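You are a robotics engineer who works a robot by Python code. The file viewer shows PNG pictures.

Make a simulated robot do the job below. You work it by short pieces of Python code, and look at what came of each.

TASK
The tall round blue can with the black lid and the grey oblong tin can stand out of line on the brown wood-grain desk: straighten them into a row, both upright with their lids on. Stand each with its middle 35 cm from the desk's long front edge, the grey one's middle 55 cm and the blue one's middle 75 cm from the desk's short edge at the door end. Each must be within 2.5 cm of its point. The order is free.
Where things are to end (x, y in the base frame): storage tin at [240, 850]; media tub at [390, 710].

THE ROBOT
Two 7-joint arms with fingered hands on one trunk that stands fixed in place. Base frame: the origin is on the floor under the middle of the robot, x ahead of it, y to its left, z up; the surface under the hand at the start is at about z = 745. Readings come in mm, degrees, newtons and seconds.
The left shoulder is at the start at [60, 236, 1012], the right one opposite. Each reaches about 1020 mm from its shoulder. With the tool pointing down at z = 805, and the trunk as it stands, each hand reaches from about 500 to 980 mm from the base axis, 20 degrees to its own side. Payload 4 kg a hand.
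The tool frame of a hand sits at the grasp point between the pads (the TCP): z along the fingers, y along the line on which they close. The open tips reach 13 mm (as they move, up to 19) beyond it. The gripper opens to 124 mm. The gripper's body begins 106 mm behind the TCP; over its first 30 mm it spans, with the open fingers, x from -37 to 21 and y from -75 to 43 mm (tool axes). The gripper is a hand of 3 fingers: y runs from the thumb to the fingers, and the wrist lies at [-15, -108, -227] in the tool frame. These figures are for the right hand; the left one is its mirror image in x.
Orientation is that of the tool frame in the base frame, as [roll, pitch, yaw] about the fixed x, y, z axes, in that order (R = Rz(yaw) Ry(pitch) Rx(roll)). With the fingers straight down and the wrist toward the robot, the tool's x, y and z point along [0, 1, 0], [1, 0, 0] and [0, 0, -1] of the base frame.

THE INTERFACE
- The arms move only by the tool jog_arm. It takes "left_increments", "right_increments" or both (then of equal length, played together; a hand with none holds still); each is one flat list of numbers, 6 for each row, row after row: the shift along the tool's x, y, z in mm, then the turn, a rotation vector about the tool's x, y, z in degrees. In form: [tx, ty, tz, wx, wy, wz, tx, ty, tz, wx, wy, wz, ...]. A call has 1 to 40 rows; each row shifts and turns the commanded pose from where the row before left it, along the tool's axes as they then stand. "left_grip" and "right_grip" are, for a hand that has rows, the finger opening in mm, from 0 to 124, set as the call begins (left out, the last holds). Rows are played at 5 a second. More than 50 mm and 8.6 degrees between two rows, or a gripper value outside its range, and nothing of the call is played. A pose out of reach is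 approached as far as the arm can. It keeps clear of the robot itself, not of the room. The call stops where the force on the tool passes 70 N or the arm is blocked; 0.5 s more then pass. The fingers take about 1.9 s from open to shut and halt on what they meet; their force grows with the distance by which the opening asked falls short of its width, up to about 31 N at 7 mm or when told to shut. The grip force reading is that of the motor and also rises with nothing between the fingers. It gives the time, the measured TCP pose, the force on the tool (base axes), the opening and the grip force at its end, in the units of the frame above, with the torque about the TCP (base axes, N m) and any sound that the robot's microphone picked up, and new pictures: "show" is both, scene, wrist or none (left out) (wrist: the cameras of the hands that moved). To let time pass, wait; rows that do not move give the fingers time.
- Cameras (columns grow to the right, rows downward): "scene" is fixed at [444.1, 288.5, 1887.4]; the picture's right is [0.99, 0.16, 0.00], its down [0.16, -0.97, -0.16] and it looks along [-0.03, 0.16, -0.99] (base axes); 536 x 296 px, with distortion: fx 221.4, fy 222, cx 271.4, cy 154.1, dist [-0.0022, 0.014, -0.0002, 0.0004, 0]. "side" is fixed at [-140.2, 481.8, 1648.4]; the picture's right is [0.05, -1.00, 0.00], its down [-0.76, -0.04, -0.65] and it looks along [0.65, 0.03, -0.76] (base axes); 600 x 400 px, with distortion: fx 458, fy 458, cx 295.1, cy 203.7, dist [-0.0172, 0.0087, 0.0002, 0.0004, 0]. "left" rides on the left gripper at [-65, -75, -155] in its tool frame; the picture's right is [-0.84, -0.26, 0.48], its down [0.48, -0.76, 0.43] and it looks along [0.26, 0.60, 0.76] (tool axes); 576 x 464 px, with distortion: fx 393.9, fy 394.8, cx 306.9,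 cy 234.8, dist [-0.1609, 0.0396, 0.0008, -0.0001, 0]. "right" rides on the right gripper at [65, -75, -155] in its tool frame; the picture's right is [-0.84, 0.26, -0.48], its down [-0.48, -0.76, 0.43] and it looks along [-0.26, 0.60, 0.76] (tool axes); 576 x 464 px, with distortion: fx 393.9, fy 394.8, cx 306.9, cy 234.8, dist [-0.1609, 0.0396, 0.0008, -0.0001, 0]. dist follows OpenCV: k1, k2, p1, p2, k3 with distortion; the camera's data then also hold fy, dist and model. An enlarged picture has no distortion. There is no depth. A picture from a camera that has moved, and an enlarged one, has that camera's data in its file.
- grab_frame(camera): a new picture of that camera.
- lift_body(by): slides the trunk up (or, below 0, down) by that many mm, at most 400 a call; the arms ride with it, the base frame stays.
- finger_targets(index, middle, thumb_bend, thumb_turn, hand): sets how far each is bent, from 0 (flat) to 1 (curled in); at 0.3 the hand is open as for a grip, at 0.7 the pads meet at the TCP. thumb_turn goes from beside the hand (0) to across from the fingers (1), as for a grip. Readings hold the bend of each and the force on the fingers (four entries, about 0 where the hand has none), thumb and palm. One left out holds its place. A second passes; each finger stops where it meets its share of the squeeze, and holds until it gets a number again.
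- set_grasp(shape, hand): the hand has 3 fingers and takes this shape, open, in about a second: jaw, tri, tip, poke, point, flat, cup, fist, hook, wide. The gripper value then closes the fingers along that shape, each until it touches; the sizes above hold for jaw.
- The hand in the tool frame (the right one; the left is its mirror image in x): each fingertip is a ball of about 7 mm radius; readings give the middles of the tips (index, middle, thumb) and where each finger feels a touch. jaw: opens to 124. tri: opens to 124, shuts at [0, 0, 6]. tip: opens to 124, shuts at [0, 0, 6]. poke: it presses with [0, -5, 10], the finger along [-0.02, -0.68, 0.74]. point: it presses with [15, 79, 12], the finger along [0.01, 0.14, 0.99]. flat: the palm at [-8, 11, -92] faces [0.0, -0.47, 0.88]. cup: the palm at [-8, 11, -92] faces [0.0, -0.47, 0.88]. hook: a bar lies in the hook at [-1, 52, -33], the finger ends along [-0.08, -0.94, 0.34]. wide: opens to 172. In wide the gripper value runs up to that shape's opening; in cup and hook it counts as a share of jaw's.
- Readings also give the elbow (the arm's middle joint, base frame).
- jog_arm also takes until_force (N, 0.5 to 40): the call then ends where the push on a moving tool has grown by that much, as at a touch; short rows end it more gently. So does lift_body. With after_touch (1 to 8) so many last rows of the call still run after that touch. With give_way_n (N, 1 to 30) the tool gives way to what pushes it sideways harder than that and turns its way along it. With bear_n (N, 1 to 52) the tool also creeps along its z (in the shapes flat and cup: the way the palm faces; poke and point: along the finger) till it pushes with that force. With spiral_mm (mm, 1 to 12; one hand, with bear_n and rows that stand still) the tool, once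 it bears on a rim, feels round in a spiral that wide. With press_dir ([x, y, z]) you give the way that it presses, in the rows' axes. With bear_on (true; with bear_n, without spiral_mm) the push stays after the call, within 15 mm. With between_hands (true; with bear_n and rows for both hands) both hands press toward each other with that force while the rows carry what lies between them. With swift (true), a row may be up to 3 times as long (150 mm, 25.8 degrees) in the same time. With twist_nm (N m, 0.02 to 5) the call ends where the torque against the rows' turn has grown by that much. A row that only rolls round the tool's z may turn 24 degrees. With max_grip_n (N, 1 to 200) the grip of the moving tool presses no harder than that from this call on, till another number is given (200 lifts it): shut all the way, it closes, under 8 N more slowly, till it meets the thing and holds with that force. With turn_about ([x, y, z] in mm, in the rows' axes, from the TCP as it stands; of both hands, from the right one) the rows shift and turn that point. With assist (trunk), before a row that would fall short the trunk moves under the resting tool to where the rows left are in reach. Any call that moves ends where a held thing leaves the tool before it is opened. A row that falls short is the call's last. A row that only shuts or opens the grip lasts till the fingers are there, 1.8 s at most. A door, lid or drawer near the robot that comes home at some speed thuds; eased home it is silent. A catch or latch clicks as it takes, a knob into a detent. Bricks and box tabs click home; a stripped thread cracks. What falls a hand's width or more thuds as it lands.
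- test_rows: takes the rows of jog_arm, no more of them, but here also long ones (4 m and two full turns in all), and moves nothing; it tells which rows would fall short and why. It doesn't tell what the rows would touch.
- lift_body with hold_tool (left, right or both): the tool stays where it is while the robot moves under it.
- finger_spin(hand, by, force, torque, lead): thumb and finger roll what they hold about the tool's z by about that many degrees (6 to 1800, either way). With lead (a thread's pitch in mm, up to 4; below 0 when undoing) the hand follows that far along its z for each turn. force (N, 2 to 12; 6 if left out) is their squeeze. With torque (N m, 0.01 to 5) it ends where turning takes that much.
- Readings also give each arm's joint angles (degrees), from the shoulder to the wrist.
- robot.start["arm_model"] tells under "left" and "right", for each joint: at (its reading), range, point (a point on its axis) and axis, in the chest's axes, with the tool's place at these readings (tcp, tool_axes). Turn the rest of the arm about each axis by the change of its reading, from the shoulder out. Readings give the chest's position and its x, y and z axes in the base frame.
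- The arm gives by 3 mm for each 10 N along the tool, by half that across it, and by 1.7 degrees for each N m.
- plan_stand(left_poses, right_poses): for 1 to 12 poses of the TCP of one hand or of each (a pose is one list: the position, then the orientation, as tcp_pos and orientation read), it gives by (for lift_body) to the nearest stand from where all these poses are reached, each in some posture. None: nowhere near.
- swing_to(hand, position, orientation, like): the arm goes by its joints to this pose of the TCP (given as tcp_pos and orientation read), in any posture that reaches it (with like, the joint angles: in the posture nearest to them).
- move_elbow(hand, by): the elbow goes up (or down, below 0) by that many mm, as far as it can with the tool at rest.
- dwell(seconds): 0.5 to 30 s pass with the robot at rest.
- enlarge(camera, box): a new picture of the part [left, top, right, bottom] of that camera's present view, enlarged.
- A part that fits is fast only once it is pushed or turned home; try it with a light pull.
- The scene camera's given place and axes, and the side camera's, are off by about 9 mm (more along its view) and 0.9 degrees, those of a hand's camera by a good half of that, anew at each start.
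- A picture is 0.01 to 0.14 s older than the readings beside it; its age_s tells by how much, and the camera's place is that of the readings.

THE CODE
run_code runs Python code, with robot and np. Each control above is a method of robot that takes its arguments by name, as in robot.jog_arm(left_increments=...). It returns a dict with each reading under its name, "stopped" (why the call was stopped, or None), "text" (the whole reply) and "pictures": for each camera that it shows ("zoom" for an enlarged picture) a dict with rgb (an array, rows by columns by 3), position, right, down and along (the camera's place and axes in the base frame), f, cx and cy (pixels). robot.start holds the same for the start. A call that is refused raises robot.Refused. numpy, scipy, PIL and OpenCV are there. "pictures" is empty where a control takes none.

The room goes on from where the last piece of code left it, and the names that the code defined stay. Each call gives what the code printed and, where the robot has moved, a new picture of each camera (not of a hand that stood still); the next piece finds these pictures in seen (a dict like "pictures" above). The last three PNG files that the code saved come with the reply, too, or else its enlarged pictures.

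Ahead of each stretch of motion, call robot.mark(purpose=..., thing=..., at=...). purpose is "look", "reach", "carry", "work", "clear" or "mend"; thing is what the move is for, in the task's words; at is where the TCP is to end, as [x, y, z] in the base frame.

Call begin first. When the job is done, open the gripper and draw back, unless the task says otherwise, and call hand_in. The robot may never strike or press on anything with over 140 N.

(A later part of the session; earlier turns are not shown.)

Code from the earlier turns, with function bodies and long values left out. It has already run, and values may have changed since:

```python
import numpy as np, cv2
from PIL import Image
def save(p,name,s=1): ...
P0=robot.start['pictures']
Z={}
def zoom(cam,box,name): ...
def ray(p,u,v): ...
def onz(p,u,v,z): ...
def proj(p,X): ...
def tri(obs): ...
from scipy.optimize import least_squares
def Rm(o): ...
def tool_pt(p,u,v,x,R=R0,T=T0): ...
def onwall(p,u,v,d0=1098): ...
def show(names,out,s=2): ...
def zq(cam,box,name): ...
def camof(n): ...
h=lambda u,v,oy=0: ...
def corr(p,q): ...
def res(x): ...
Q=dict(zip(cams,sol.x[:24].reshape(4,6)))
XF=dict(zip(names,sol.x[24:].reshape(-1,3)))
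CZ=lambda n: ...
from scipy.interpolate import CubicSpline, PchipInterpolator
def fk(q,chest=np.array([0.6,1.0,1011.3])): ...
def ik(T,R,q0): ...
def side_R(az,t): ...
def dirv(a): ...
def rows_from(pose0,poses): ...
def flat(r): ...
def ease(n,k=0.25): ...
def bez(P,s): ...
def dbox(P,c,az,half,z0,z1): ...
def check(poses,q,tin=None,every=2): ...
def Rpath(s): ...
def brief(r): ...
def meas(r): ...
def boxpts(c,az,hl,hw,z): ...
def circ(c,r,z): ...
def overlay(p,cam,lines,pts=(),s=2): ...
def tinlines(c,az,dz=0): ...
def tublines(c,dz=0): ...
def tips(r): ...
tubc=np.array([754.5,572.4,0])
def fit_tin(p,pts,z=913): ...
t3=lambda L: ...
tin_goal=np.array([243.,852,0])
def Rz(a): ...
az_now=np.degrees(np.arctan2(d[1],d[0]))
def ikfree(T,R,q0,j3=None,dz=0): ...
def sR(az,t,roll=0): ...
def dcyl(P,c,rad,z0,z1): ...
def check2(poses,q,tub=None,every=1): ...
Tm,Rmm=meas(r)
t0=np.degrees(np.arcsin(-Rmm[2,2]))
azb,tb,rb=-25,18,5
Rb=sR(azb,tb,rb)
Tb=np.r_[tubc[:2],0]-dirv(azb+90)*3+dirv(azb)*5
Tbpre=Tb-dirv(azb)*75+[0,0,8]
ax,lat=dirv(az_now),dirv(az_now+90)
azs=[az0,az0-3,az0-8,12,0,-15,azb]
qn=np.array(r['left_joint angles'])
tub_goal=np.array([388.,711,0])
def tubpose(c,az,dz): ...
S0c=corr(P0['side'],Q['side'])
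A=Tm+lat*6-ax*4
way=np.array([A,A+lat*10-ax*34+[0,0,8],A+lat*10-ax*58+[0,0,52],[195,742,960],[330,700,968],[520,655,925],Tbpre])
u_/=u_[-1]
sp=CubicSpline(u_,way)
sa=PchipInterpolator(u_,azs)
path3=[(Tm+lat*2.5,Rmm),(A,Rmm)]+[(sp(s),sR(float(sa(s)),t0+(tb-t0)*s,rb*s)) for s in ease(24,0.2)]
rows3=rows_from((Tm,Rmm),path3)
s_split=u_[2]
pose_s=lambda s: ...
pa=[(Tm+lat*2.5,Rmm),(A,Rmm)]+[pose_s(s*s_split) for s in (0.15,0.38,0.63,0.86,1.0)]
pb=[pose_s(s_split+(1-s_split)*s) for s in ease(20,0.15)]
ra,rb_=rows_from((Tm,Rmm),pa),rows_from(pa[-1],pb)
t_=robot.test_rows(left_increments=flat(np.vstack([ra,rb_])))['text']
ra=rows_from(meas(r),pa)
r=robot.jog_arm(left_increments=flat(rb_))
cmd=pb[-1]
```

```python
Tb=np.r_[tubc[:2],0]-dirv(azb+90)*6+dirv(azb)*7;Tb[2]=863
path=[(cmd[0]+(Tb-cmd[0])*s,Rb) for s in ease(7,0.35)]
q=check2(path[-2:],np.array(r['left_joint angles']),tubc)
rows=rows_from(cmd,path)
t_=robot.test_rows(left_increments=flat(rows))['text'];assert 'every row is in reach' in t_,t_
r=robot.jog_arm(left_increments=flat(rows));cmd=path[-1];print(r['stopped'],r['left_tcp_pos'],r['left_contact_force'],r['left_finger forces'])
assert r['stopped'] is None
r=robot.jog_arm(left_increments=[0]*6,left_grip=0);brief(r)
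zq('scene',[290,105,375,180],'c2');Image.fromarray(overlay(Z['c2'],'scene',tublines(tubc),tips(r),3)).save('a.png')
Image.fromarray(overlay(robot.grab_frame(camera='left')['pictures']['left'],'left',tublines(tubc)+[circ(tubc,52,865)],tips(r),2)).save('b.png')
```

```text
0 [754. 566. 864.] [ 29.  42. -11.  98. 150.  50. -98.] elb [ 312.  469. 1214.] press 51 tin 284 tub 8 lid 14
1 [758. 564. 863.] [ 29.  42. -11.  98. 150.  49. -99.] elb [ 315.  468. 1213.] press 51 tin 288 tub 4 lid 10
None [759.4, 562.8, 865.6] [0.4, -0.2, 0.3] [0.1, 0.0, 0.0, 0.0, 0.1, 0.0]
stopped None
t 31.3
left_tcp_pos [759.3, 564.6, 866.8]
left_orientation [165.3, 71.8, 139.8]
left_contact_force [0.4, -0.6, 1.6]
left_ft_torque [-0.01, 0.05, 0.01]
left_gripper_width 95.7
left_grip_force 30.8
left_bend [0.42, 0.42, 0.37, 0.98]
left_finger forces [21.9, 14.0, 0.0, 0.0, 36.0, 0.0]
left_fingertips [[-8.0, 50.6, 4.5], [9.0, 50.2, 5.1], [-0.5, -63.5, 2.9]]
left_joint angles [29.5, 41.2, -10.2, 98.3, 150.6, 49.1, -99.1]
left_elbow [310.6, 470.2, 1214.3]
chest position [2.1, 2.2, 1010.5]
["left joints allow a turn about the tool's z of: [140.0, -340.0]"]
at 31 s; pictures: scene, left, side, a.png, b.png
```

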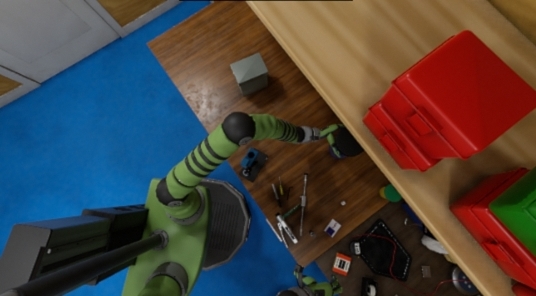

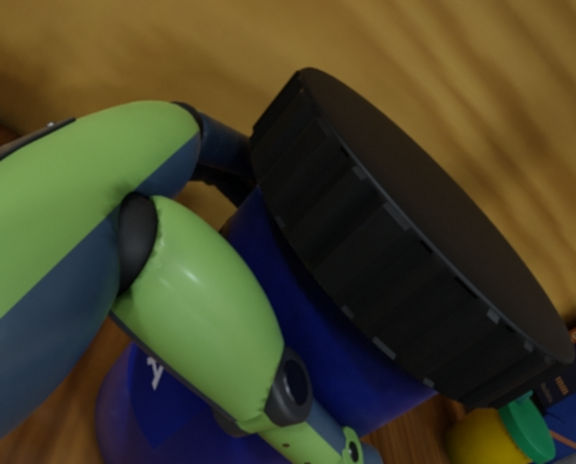

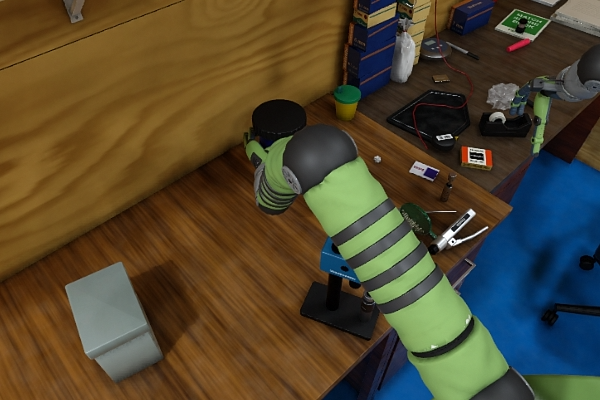

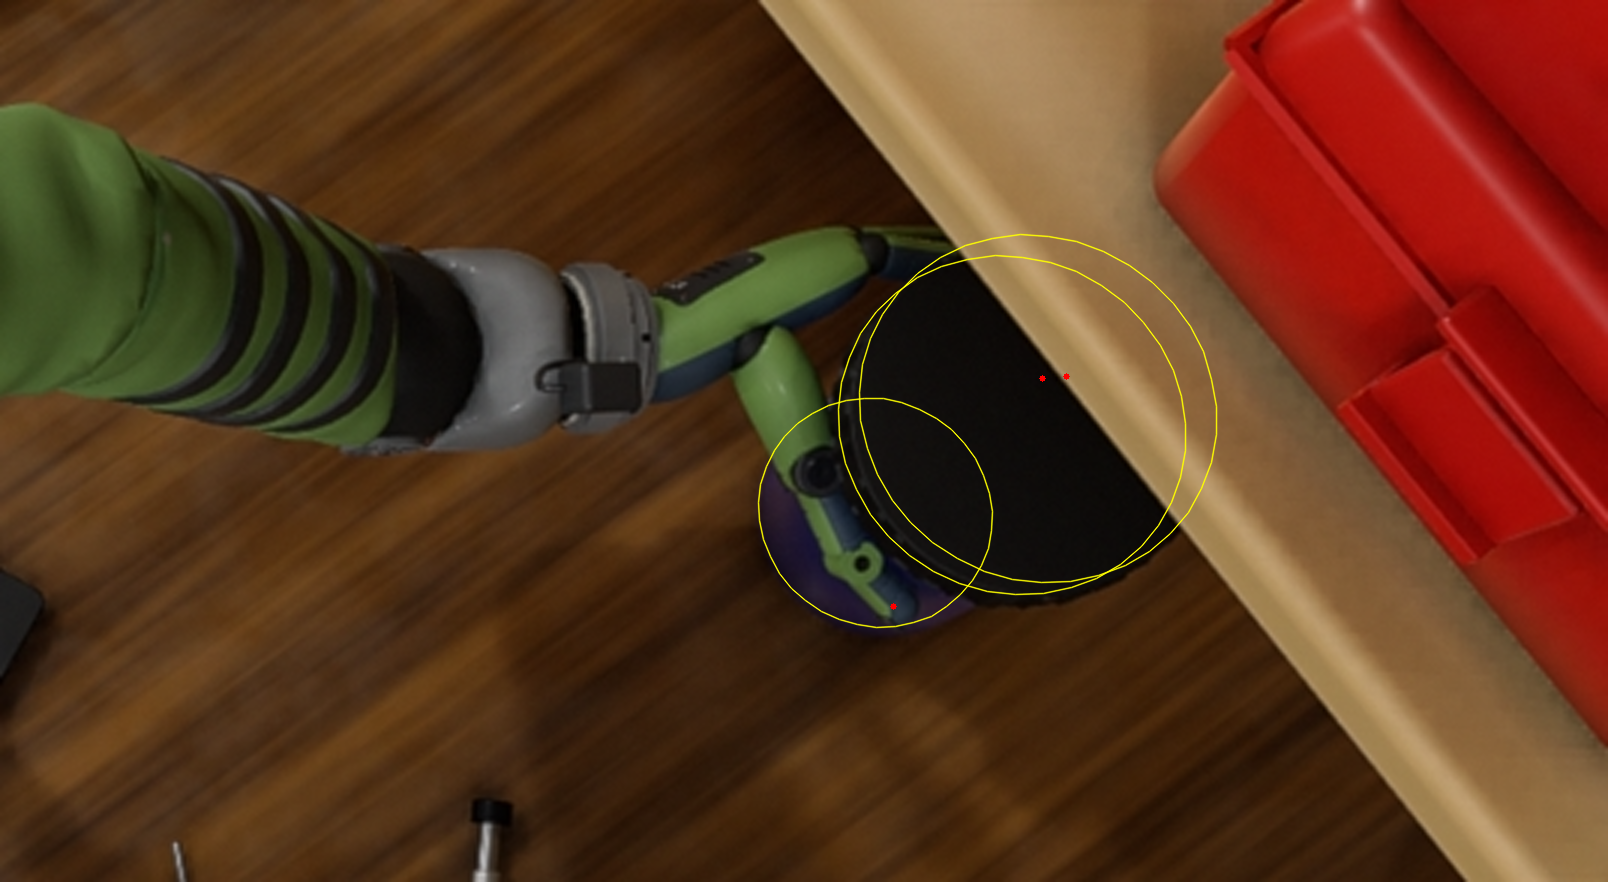

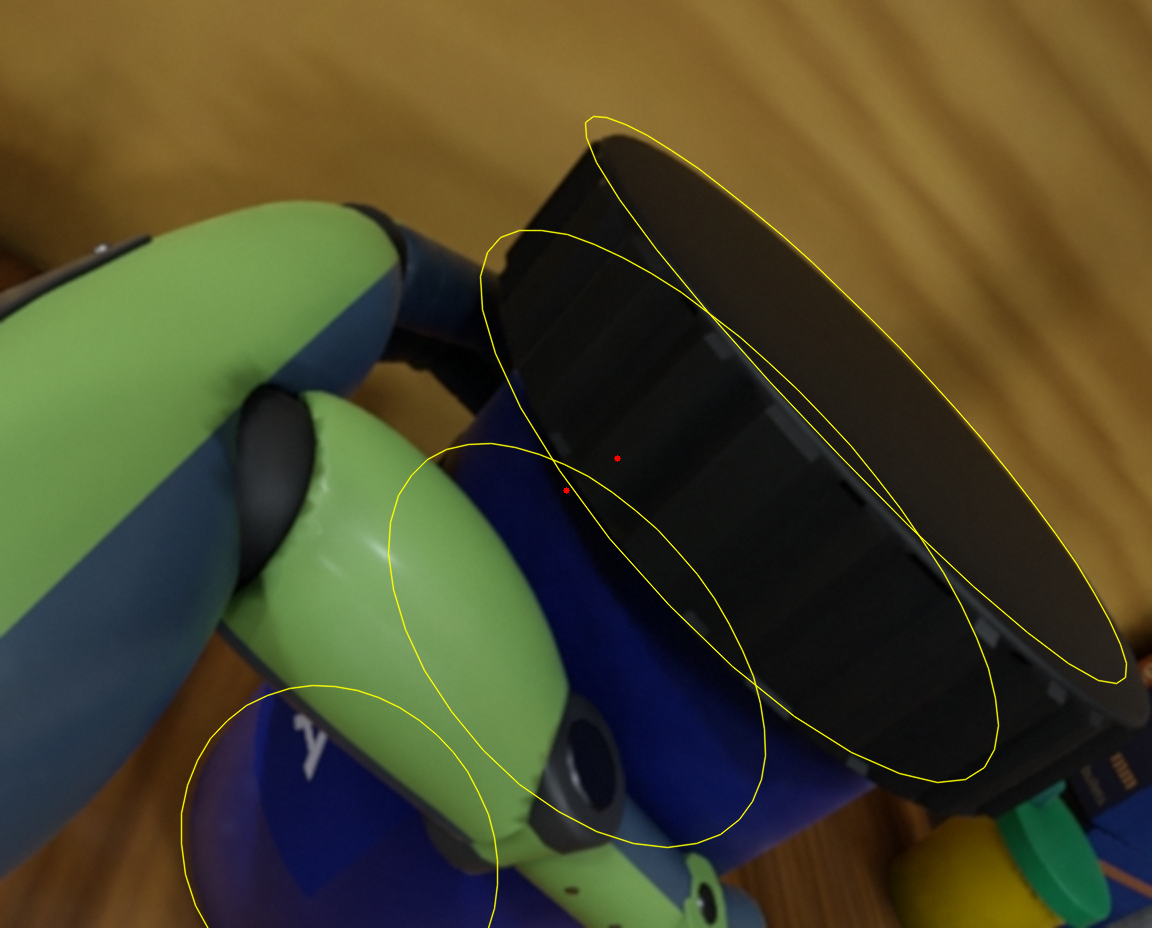

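```python
Tm,Rmm=meas(r);cmd_b=cmd;z_rest=Tm[2]
cb=np.array([754.,568.5,0]);azg=4
def carry(s):
    c=bez([cb,cb+[-5,2,75],(cb+tub_goal)/2+[0,45,10],tub_goal+[15,0,55],tub_goal+[0,0,14]],s)
    a=(azg-azb)*np.clip((cb[0]-c[0])/(cb[0]-tub_goal[0]),0,1)
    return c+Rz(a)@(cmd_b[0]-cb),Rz(a)@cmd_b[1]
path=[carry(s) for s in ease(22,0.2)]
q=check2(path,np.array(r['left_joint angles']),None,3)
rows=rows_from(cmd,path);print(np.linalg.norm(rows[:,:3],axis=1).round(0))
t_=robot.test_rows(left_increments=flat(rows))['text'];assert 'every row is in reach' in t_,t_
robot.mark(purpose='carry',thing='tall round blue can',at=[round(float(path[-1][0][0])),round(float(path[-1][0][1])),round(float(z_rest))])
r=robot.jog_arm(left_increments=flat(rows));cmd=path[-1];brief(r);print(cmd[0])
zq('scene',[225,50,310,135],'c2');Image.fromarray(overlay(Z['c2'],'scene',tublines(tub_goal,14)+tinlines(tin_goal,az_now),tips(r),3)).save('a.png')
zq('side',[110,190,290,350],'s2');Image.fromarray(overlay(Z['s2'],'side',tublines(tub_goal,14),tips(r),2)).save('b.png')
```

```text
0 [758. 564. 866.] [ 30.  42. -10.  98. 150.  49. -99.] elb [ 312.  470. 1214.] press 52 tin 287 tub 0 lid 0
3 [740. 575. 890.] [ 30.  38. -11. 101. 150.  48. -99.] elb [ 294.  469. 1236.] press 64 tin 275 tub 0 lid 0
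6 [684. 605. 901.] [  32.   33.  -13.  108.  152.   52. -100.] elb [ 263.  473. 1260.] press 60 tin 236 tub 0 lid 0
9 [607. 642. 901.] [  36.   28.  -16.  117.  152.   57. -100.] elb [ 230.  480. 1278.] press 56 tin 186 tub 0 lid 0
12 [524. 675. 899.] [  41.   24.  -19.  124.  152.   63. -100.] elb [ 200.  485. 1291.] press 74 tin 142 tub 0 lid 0
15 [451. 698. 896.] [ 46.  22. -22. 129. 151.  68. -99.] elb [ 176.  490. 1297.] press 107 tin 73 tub 0 lid 0
18 [404. 708. 887.] [ 49.  22. -24. 132. 150.  72. -99.] elb [ 167.  497. 1295.] press 131 tin 37 tub 0 lid 0
21 [394. 709. 877.] [ 50.  24. -24. 133. 150.  74. -99.] elb [ 170.  503. 1287.] press 133 tin 31 tub 0 lid 0
[ 3.  7. 11. 15. 18. 22. 25. 27. 29. 30. 30. 30. 29. 28. 26. 23. 20. 17.
 12.  8.  5.  2.]
stopped None
t 36.0
left_tcp_pos [393.9, 709.7, 877.0]
left_orientation [165.2, 71.3, 168.3]
left_contact_force [-1.0, -0.1, -1.6]
left_ft_torque [0.0, 0.0, -0.03]
left_gripper_width 89.3
left_grip_force 31.2
left_bend [0.43, 0.43, 0.37, 0.98]
left_finger forces [20.5, 10.1, 0.0, 0.1, 30.9, 0.0]
left_fingertips [[-8.6, 47.5, 6.6], [9.7, 48.1, 7.4], [-0.3, -65.9, 2.6]]
left_joint angles [50.3, 23.0, -24.4, 132.8, 149.3, 74.2, -98.6]
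left_elbow [168.1, 499.0, 1292.8]
chest position [1.3, 1.9, 1012.6]
["left joints allow a turn about the tool's z of: [90.0, -60.0]"]
[393.95 709.16 877.  ]
at 36 s; pictures: scene, left, side, a.png, b.png
```

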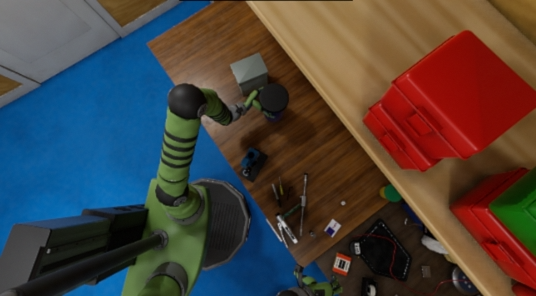

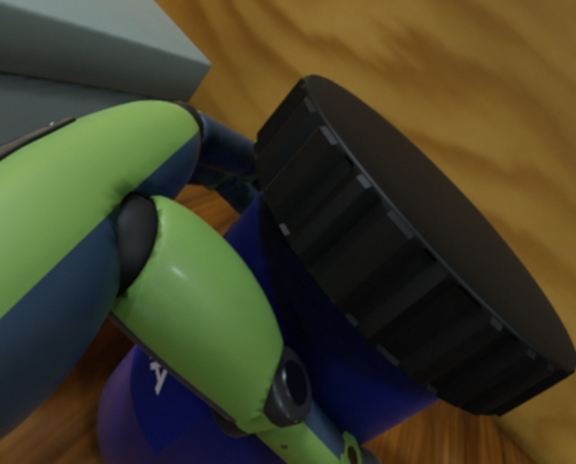

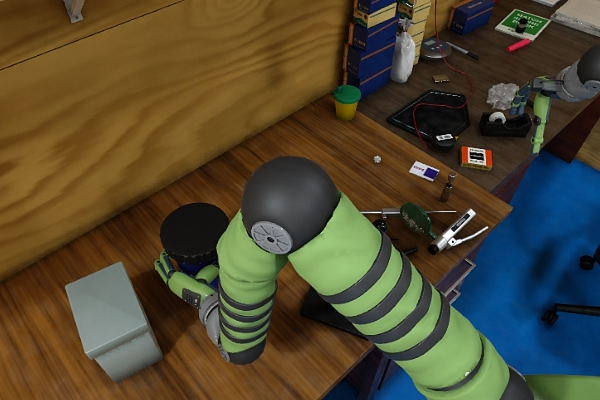

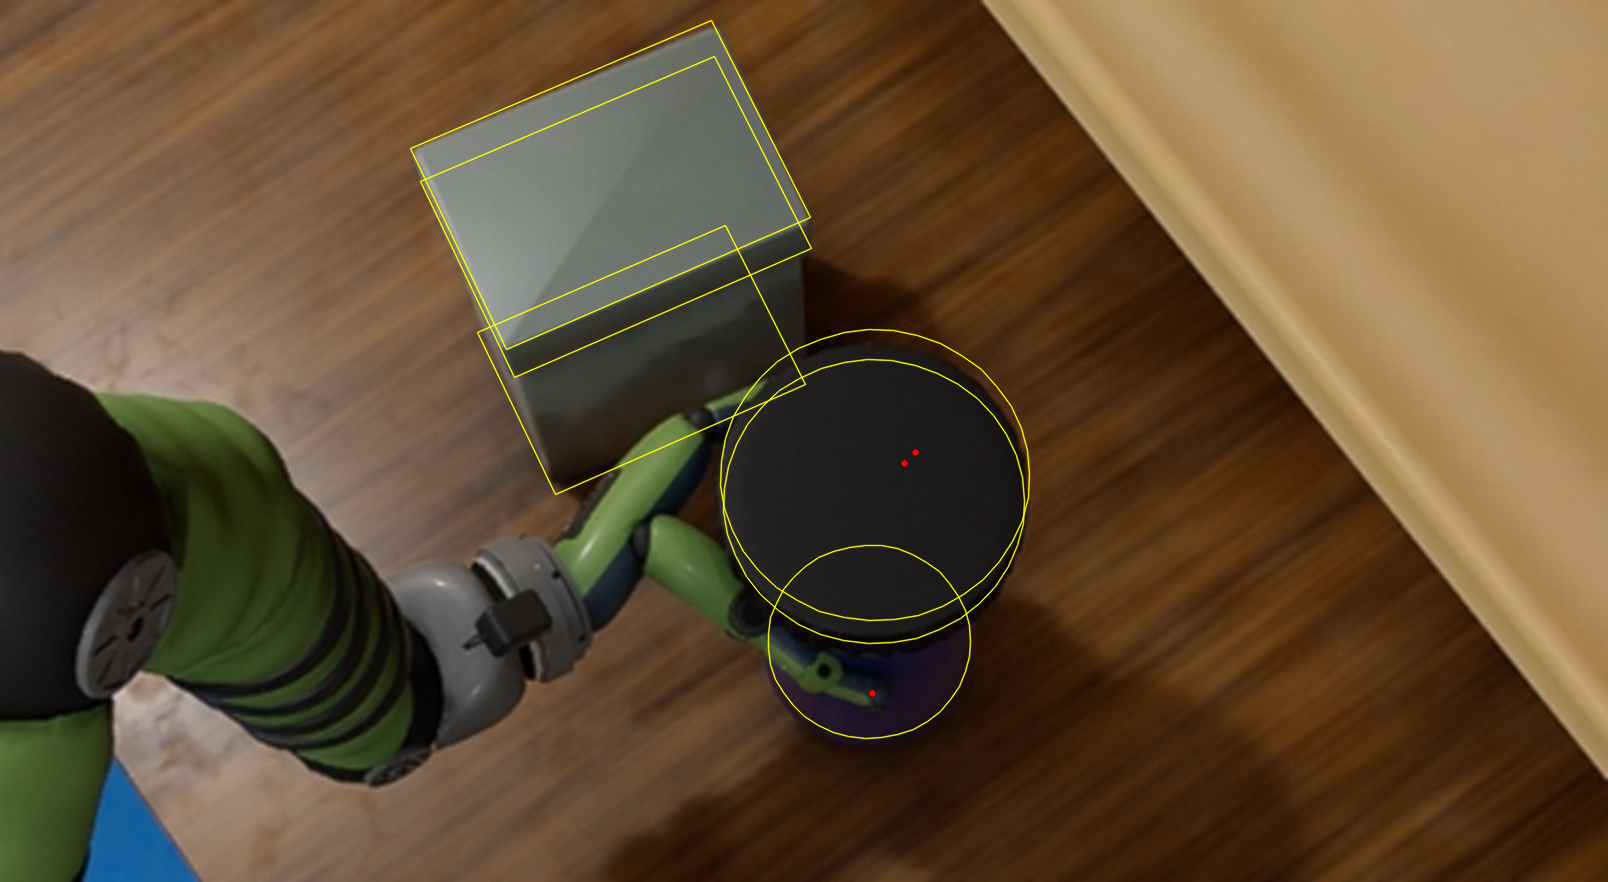

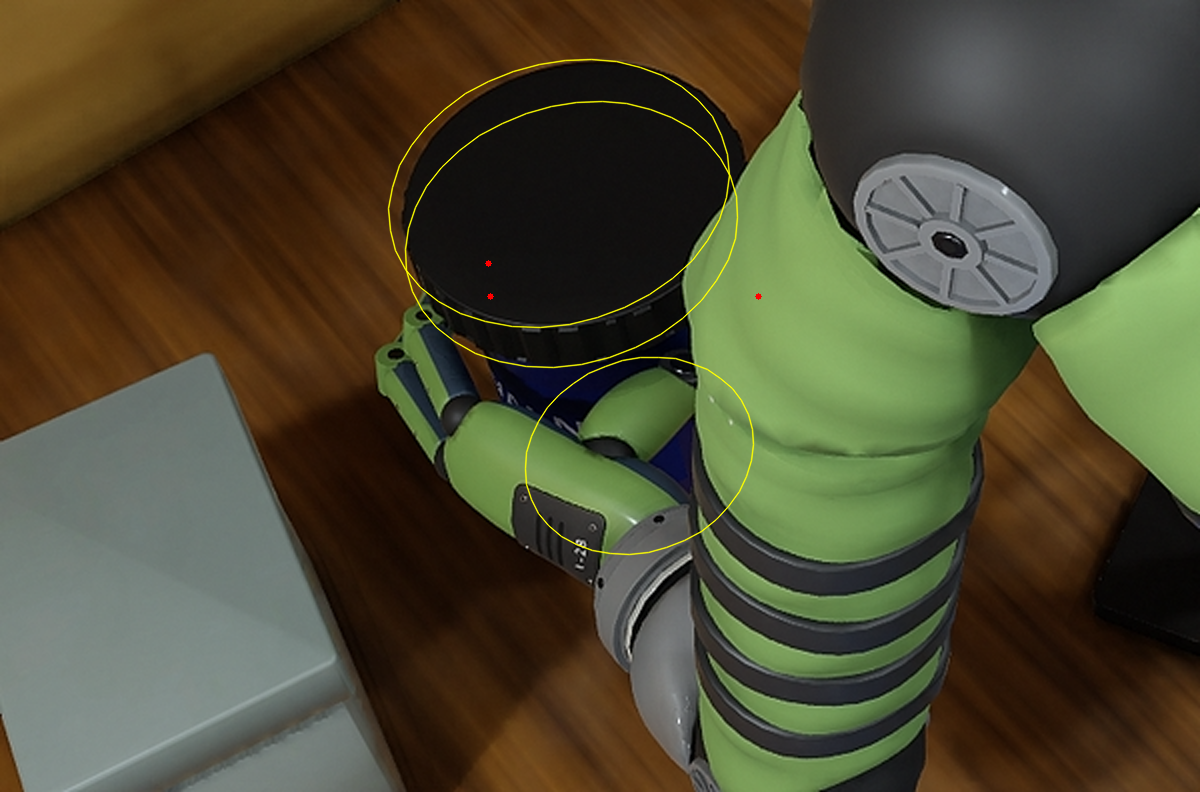

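```python
path=[(cmd[0]+np.array(d,float),cmd[1]) for d in [(0,2,-2),(0,4,-5),(0,4,-8),(0,4,-10),(0,4,-12),(0,4,-13.5),(0,4,-15)]]
r=robot.jog_arm(left_increments=flat(rows_from(cmd,path)),until_force=3.5);brief(r)
zq('scene',[225,50,310,135],'c2');Image.fromarray(overlay(Z['c2'],'scene',tublines(tub_goal)+tinlines(tin_goal,az_now),tips(r),3)).save('a.png')
zq('side',[110,190,290,350],'s2');Image.fromarray(overlay(Z['s2'],'side',tublines(tub_goal),tips(r),2)).save('b.png')
```

```text
stopped stopped in row 7 (left hand): the force on the tool changed by as much as was asked; the commanded pose now lies on the row's line, as far along as the tool got
t 37.9
left_tcp_pos [395.2, 713.2, 868.4]
left_orientation [165.0, 71.3, 168.1]
left_contact_force [-0.2, 0.2, -1.4]
left_ft_torque [0.03, -0.02, 0.01]
left_gripper_width 124.3
left_grip_force 31.2
left_bend [0.4, 0.41, 0.4, 0.98]
left_finger forces [27.2, 16.0, 0.0, 0.1, 42.4, 0.0]
left_fingertips [[-7.9, 53.1, 5.9], [8.9, 52.2, 7.4], [-0.5, -75.0, -3.2]]
left_joint angles [50.8, 25.0, -24.3, 131.8, 149.5, 75.3, -98.5]
left_elbow [174.0, 509.9, 1279.4]
chest position [1.2, 1.7, 1012.5]
["left joints allow a turn about the tool's z of: [90.0, -60.0]", "stopped in row 7 (left hand): the force on the tool changed by as much as was asked; the commanded pose now lies on the row's line, as far along as the tool got"]
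at 38 s; pictures: scene, left, side, a.png, b.png
```

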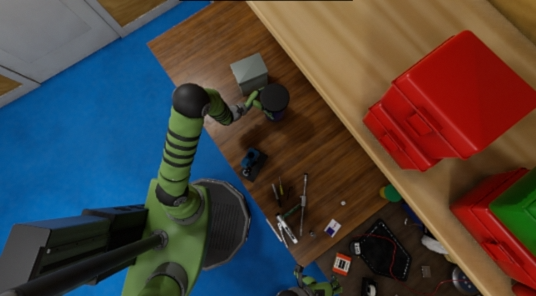

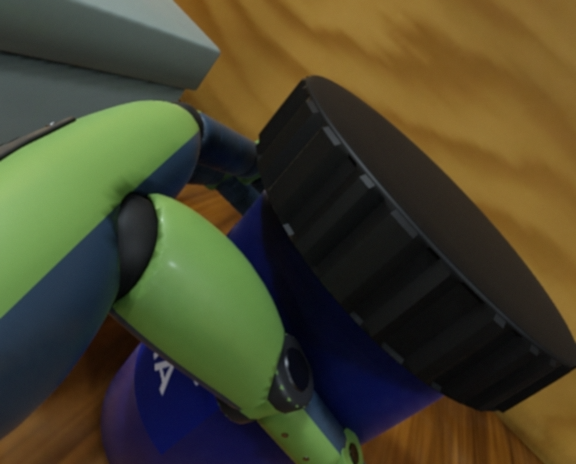

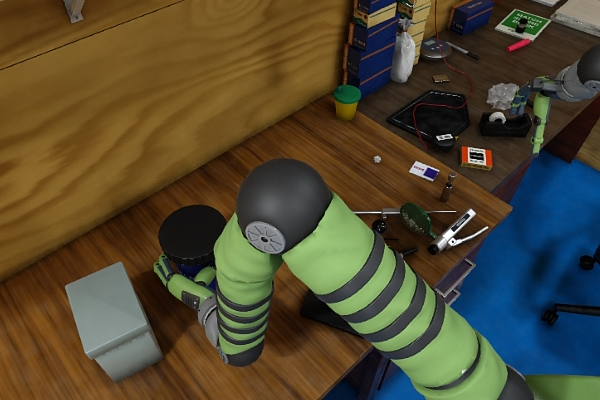

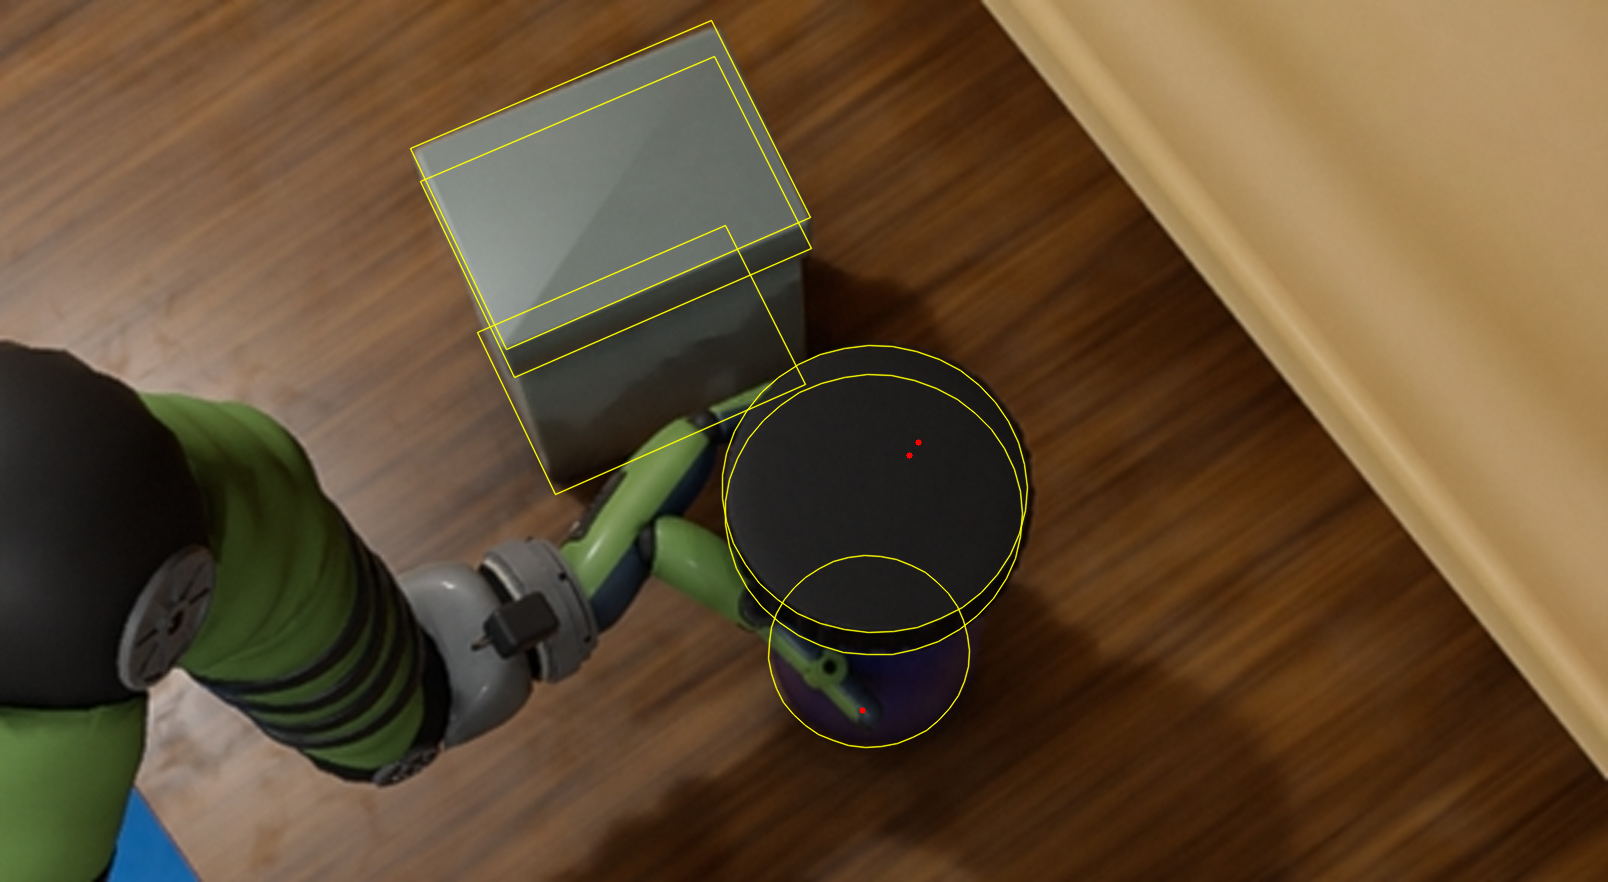

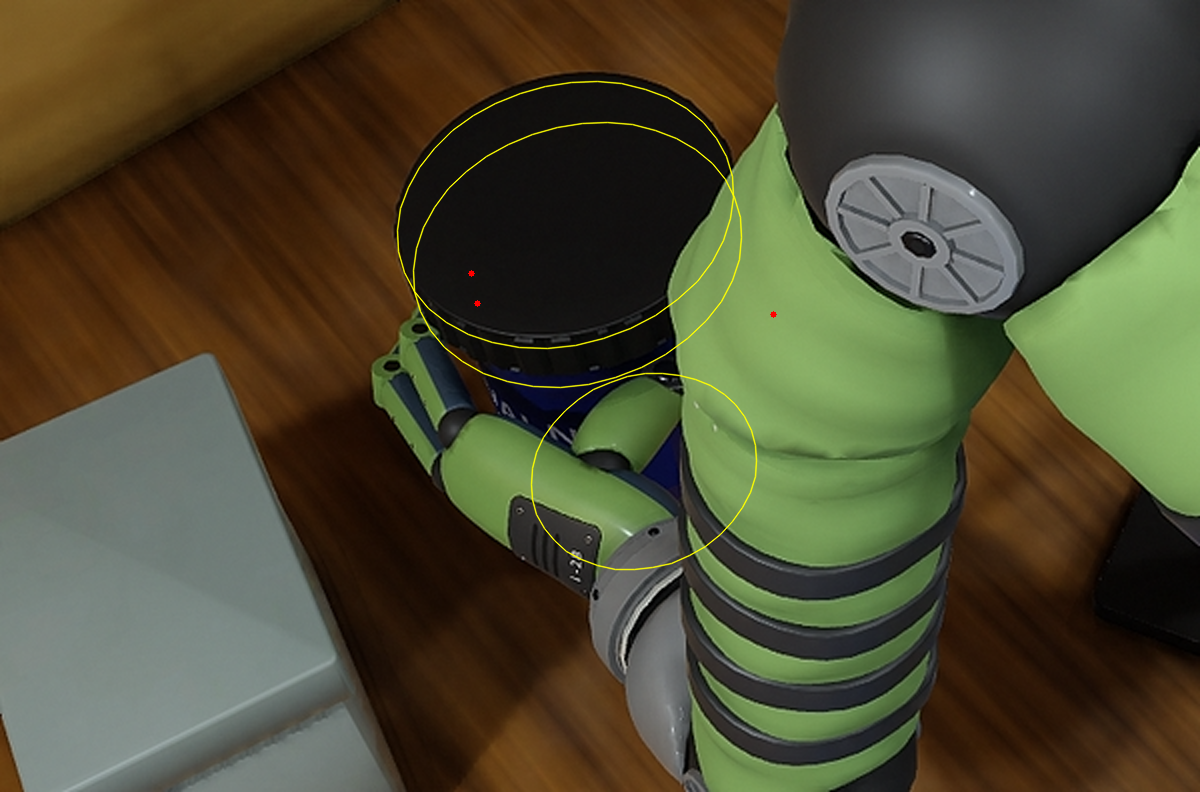

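```python
cmd=meas(r)
path=[(cmd[0]+np.array([0,0,-2.5]),cmd[1])]*4
r=robot.jog_arm(left_increments=flat(rows_from(cmd,path)));brief(r)
Tm,Rmm=meas(r);azm=np.degrees(np.arctan2(Rmm[1,2],Rmm[0,2]))
tubn=np.array([390,711,0.])
Tout=np.array([300,672,1010.])
po=[(bez([Tm,Tm-dirv(24)*70+[0,0,0],Tm-dirv(24)*90+[0,0,60],Tout],s),Rz(-6*s)@Rmm) for s in ease(13,0.3)]
q=check2(po,np.array(r['left_joint angles']),tubn)
print(robot.test_rows(left_increments=flat(rows_from((Tm,Rmm),po)))['text'])
```

```text
stopped None
t 39.4
left_tcp_pos [394.9, 712.5, 866.0]
left_orientation [164.3, 71.3, 167.3]
left_contact_force [0.6, 0.7, 5.1]
left_ft_torque [0.11, 0.0, 0.0]
left_gripper_width 88.6
left_grip_force 31.0
left_bend [0.43, 0.44, 0.36, 0.98]
left_finger forces [20.0, 9.2, 0.0, 0.0, 28.6, 0.1]
left_fingertips [[-8.4, 48.0, 6.1], [9.0, 46.4, 6.9], [-1.9, -67.8, 2.4]]
left_joint angles [50.9, 25.3, -24.4, 131.6, 149.6, 75.8, -98.6]
left_elbow [176.5, 509.1, 1281.0]
chest position [1.1, 1.5, 1012.6]
["left joints allow a turn about the tool's z of: [90.0, -60.0]"]
0 [391. 711. 866.] [ 51.  26. -24. 132. 149.  76. -99.] elb [ 175.  511. 1277.] press 134 tin 28 tub 5 lid 15
1 [381. 706. 867.] [ 52.  25. -25. 133. 148.  77. -99.] elb [ 170.  512. 1279.] press 137 tin 26 tub 16 lid 22
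2 [368. 700. 870.] [ 53.  24. -26. 134. 145.  78. -98.] elb [ 164.  511. 1282.] press 137 tin 23 tub 28 lid 28
3 [354. 694. 877.] [ 54.  23. -27. 136. 143.  79. -98.] elb [ 155.  507. 1289.] press 129 tin 20 tub 28 lid 23
4 [342. 689. 887.] [ 55.  21. -28. 137. 140.  79. -98.] elb [ 145.  501. 1298.] press 123 tin 18 tub 30 lid 18
5 [333. 685. 899.] [ 55.  18. -29. 138. 137.  78. -97.] elb [ 134.  492. 1309.] press 118 tin 16 tub 33 lid 18
6 [324. 681. 914.] [ 55.  15. -30. 139. 135.  77. -96.] elb [ 121.  481. 1321.] press 116 tin 19 tub 38 lid 21
7 [317. 678. 932.] [ 56.  12. -31. 140. 132.  75. -95.] elb [ 107.  466. 1335.] press 115 tin 31 tub 47 lid 25
8 [311. 676. 951.] [ 56.   8. -31. 140. 129.  72. -93.] elb [  92.  448. 1349.] press 114 tin 48 tub 58 lid 34
9 [307. 674. 972.] [ 56.   4. -31. 140. 126.  69. -91.] elb [  76.  427. 1362.] press 114 tin 66 tub 73 lid 45
10 [303. 673. 991.] [ 56.  -0. -31. 140. 124.  66. -89.] elb [  61.  408. 1372.] press 114 tin 84 tub 89 lid 60
11 [ 301.  672. 1005.] [ 56.  -3. -31. 140. 122.  64. -87.] elb [  51.  395. 1378.] press 115 tin 97 tub 100 lid 71
12 [ 300.  672. 1010.] [ 55.  -3. -31. 139. 121.  63. -86.] elb [  48.  390. 1380.] press 116 tin 102 tub 105 lid 76
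every row is in reach
left fingertips at the last pose, as now bent (base frame): [[310.0, 720.0, 1018.0], [305.0, 720.0, 1001.0], [297.0, 605.0, 1003.0]]
at 39 s; pictures: scene, left, side
```

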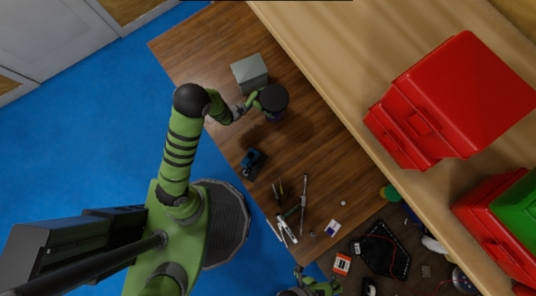

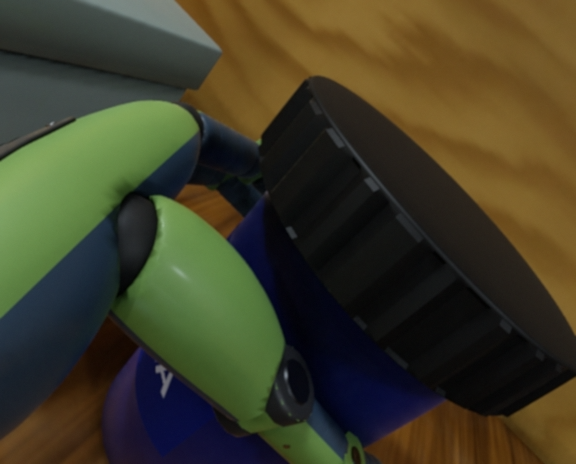

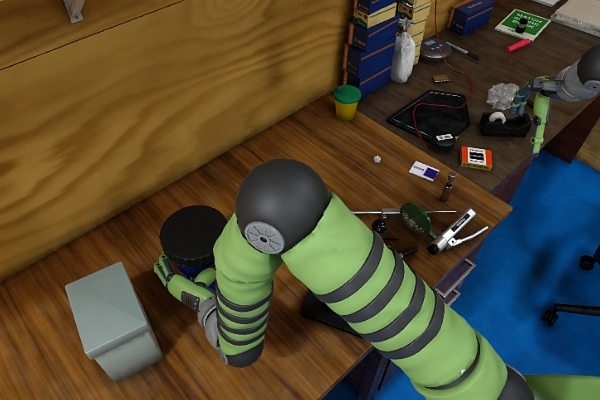

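```python
robot.mark(purpose='clear',thing='tall round blue can',at=[round(float(x)) for x in Tout])
r=robot.jog_arm(left_increments=[0]*6,left_grip=166);print(r['stopped'],r['left_gripper_width'],r['left_fingertips'],r['left_finger forces'],r['left_tcp_pos'])
assert r['left_gripper_width']>150
r=robot.jog_arm(left_increments=flat(rows_from(meas(r),po)));brief(r)
zq('scene',[225,50,310,135],'c2');Image.fromarray(overlay(Z['c2'],'scene',tublines(tub_goal)+tinlines(tin_goal,az_now),[],3)).save('a.png')
zq('side',[50,190,290,400],'s2');Image.fromarray(overlay(Z['s2'],'side',tublines(tub_goal)+tinlines(tin_goal,az_now),[],2)).save('b.png')
```

```text
None 168.3 [[-7.5, 89.6, -10.2], [8.6, 90.4, -8.7], [0.2, -91.7, -14.9]] [0.1, 0.1, 0.0, 0.0, 0.0, 0.0] [393.5, 713.2, 866.7]
stopped None
t 45.0
left_tcp_pos [299.1, 672.9, 1009.0]
left_orientation [165.5, 71.5, 162.9]
left_contact_force [-0.1, -0.4, 0.7]
left_ft_torque [0.0, 0.02, 0.0]
left_gripper_width 165.2
left_grip_force 0.1
left_bend [0.19, 0.21, 0.41, 0.97]
left_finger forces [0.0, 0.0, 0.1, 0.1, 0.1, 0.1]
left_fingertips [[-7.5, 89.6, -10.2], [8.6, 90.4, -8.7], [0.2, -90.4, -13.2]]
left_joint angles [54.4, -3.5, -32.4, 139.7, 121.6, 63.0, -86.4]
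left_elbow [48.3, 391.1, 1381.5]
chest position [0.8, 1.4, 1012.6]
["left joints allow a turn about the tool's z of: [100.0, -40.0]"]
at 45 s; pictures: scene, left, side, a.png, b.png
```

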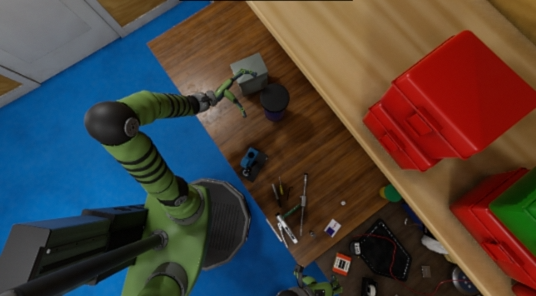

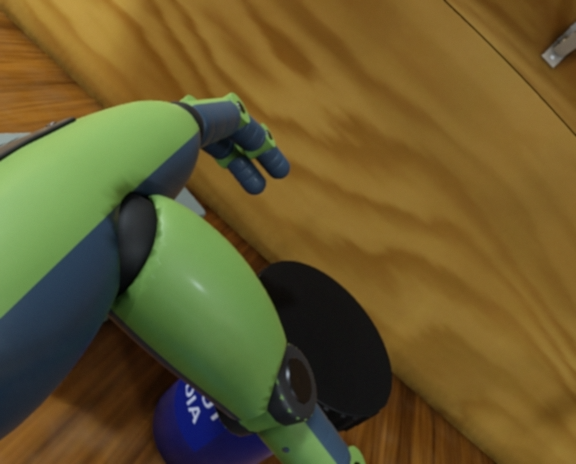

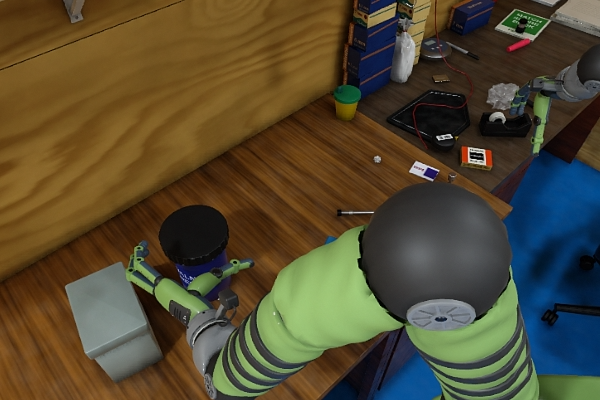

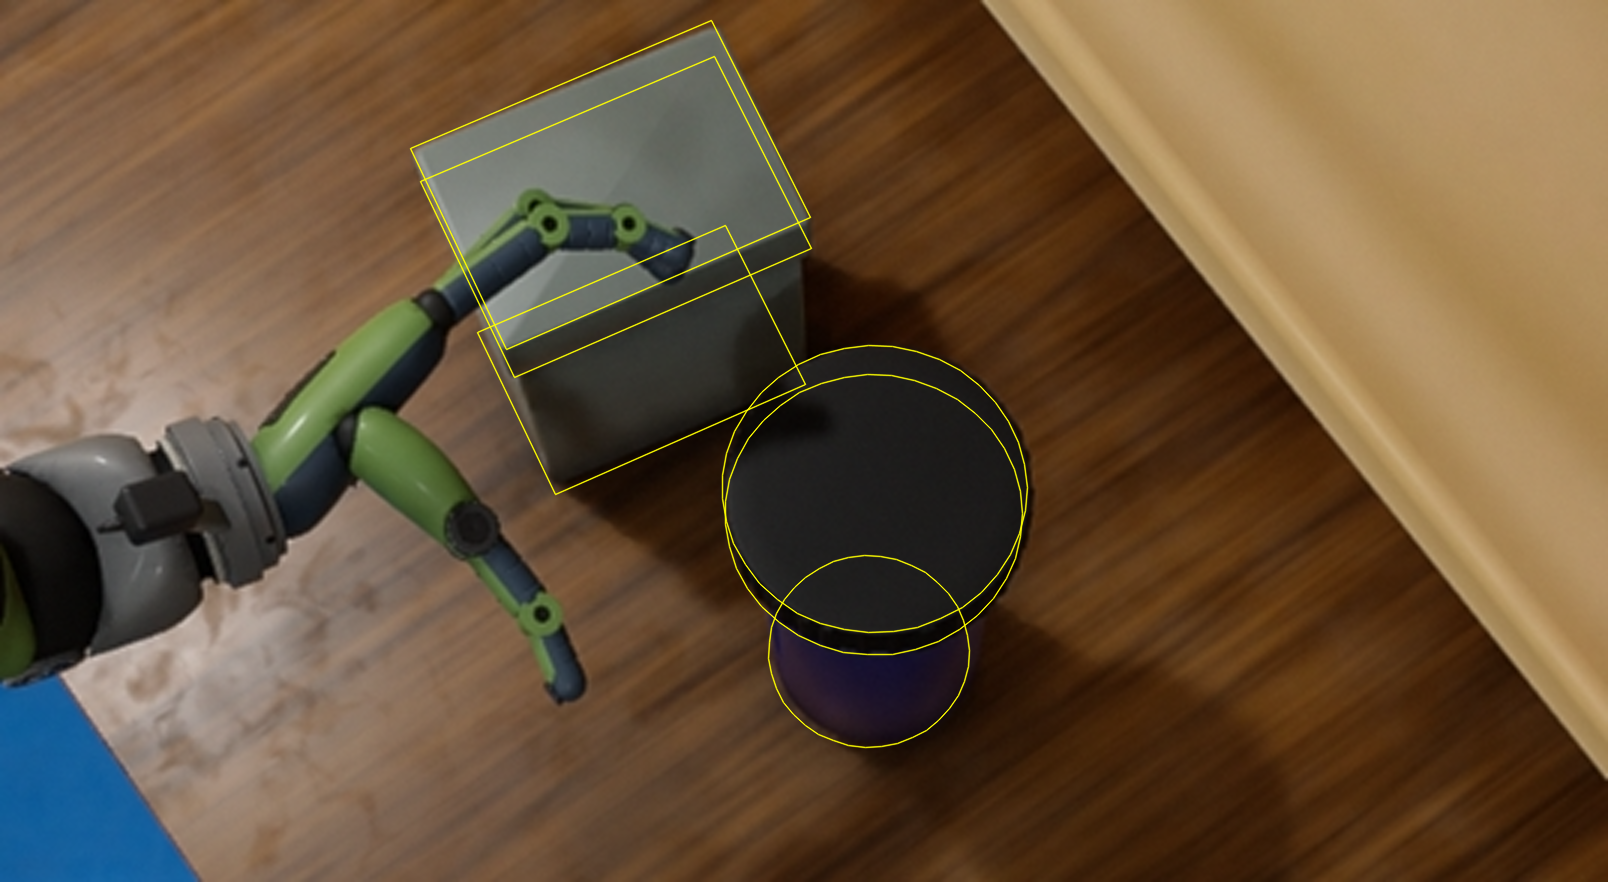

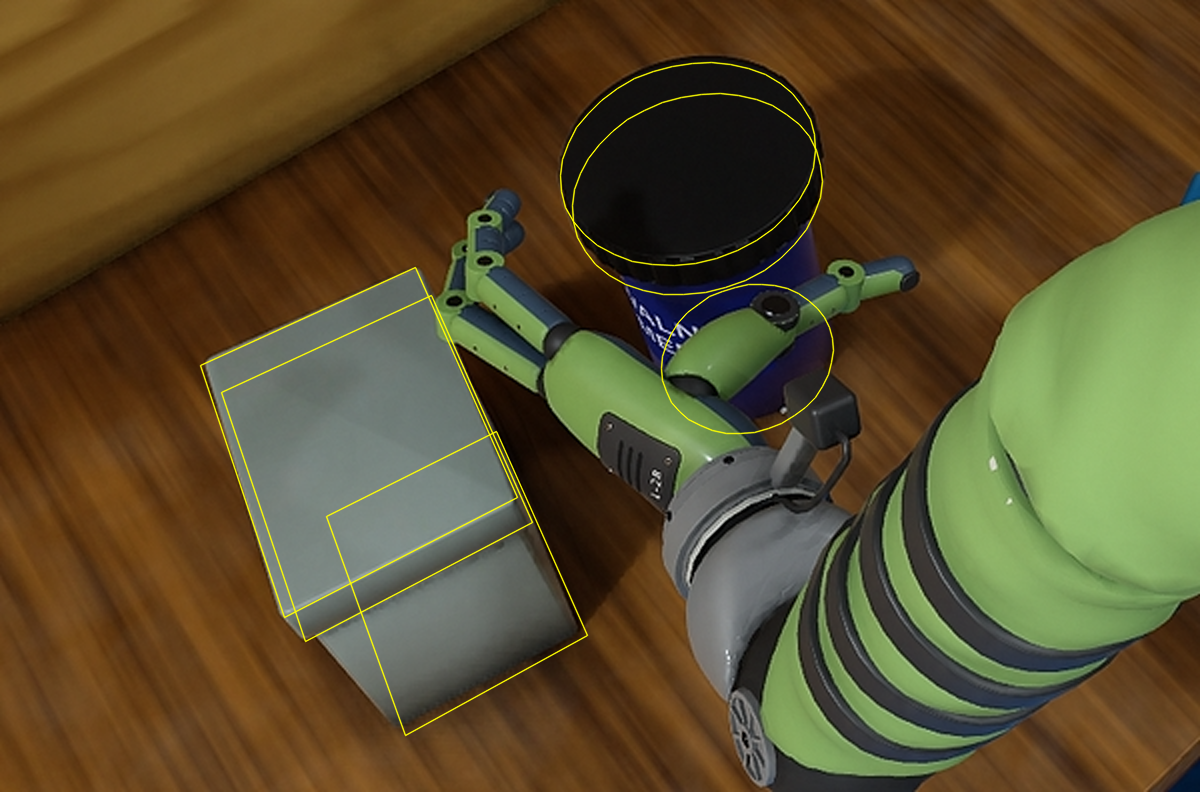

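```python
tf=fit_tin(CZ('c2'),t3([(412,150),(713,24),(811,220),(506,349)]))
X=np.array([onz(CZ('c2'),*p,945) for p in t3([(724,487),(877,344),(1032,490),(878,631),(768,385),(985,385)])])
tb_=least_squares(lambda q:np.hypot(X[:,0]-q[0],X[:,1]-q[1])-q[2],[390,710,66]).x
a=onz(CZ('c_desk'),98,116,745);b=XF['corner'];u=(b-a)[:2];u/=np.linalg.norm(u);nn=np.array([-u[1],u[0]])
for n_,c in [('tin',tf[0][:2]),('tub',tb_[:2])]: print(n_,c,'from door end',(c-a[:2])@u,'from front',(c-a[:2])@nn)
print(tf[1])
old=Z['c_small']['rgb'];new=zq('scene',[265,165,375,275],'c_small2')['rgb']
old2=Z['c_press']['rgb'];new2=zq('scene',[215,110,295,190],'c_press2')['rgb']
Image.fromarray(np.vstack([np.hstack([old,new]),np.hstack([old2,new2])]).astype(np.uint8)).save('a.png')
```

```text
tin [243.8  851.05] from door end 551.1271323325567 from front 343.9060114123559
tub [389.42 711.9 ] from door end 752.4816718574943 from front 348.7725114103131
34.09292324157908
at 45 s; pictures: a.png
```

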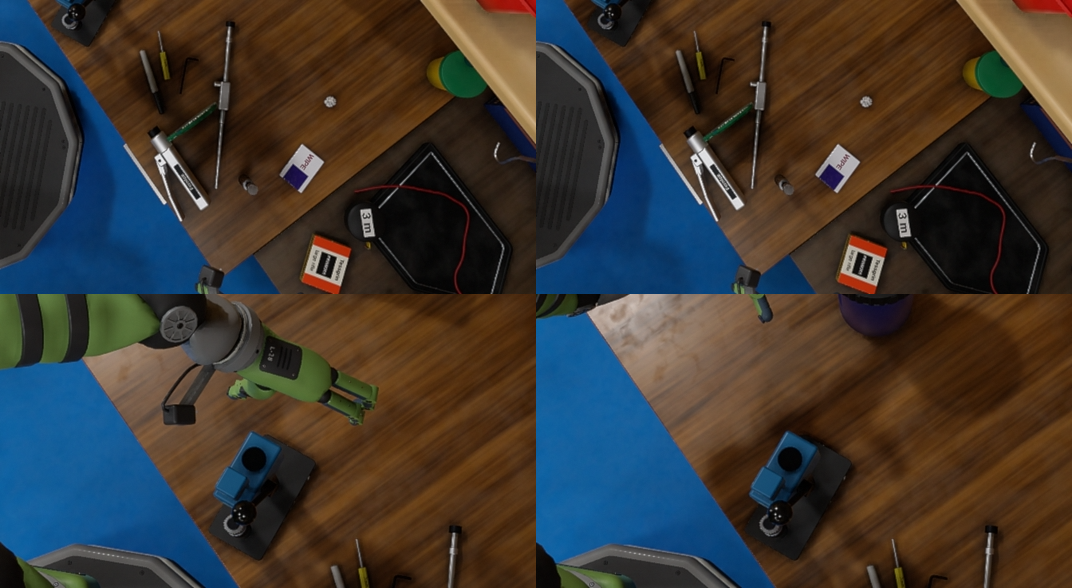

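Request:
hand_in()

```text
Handed in.
```

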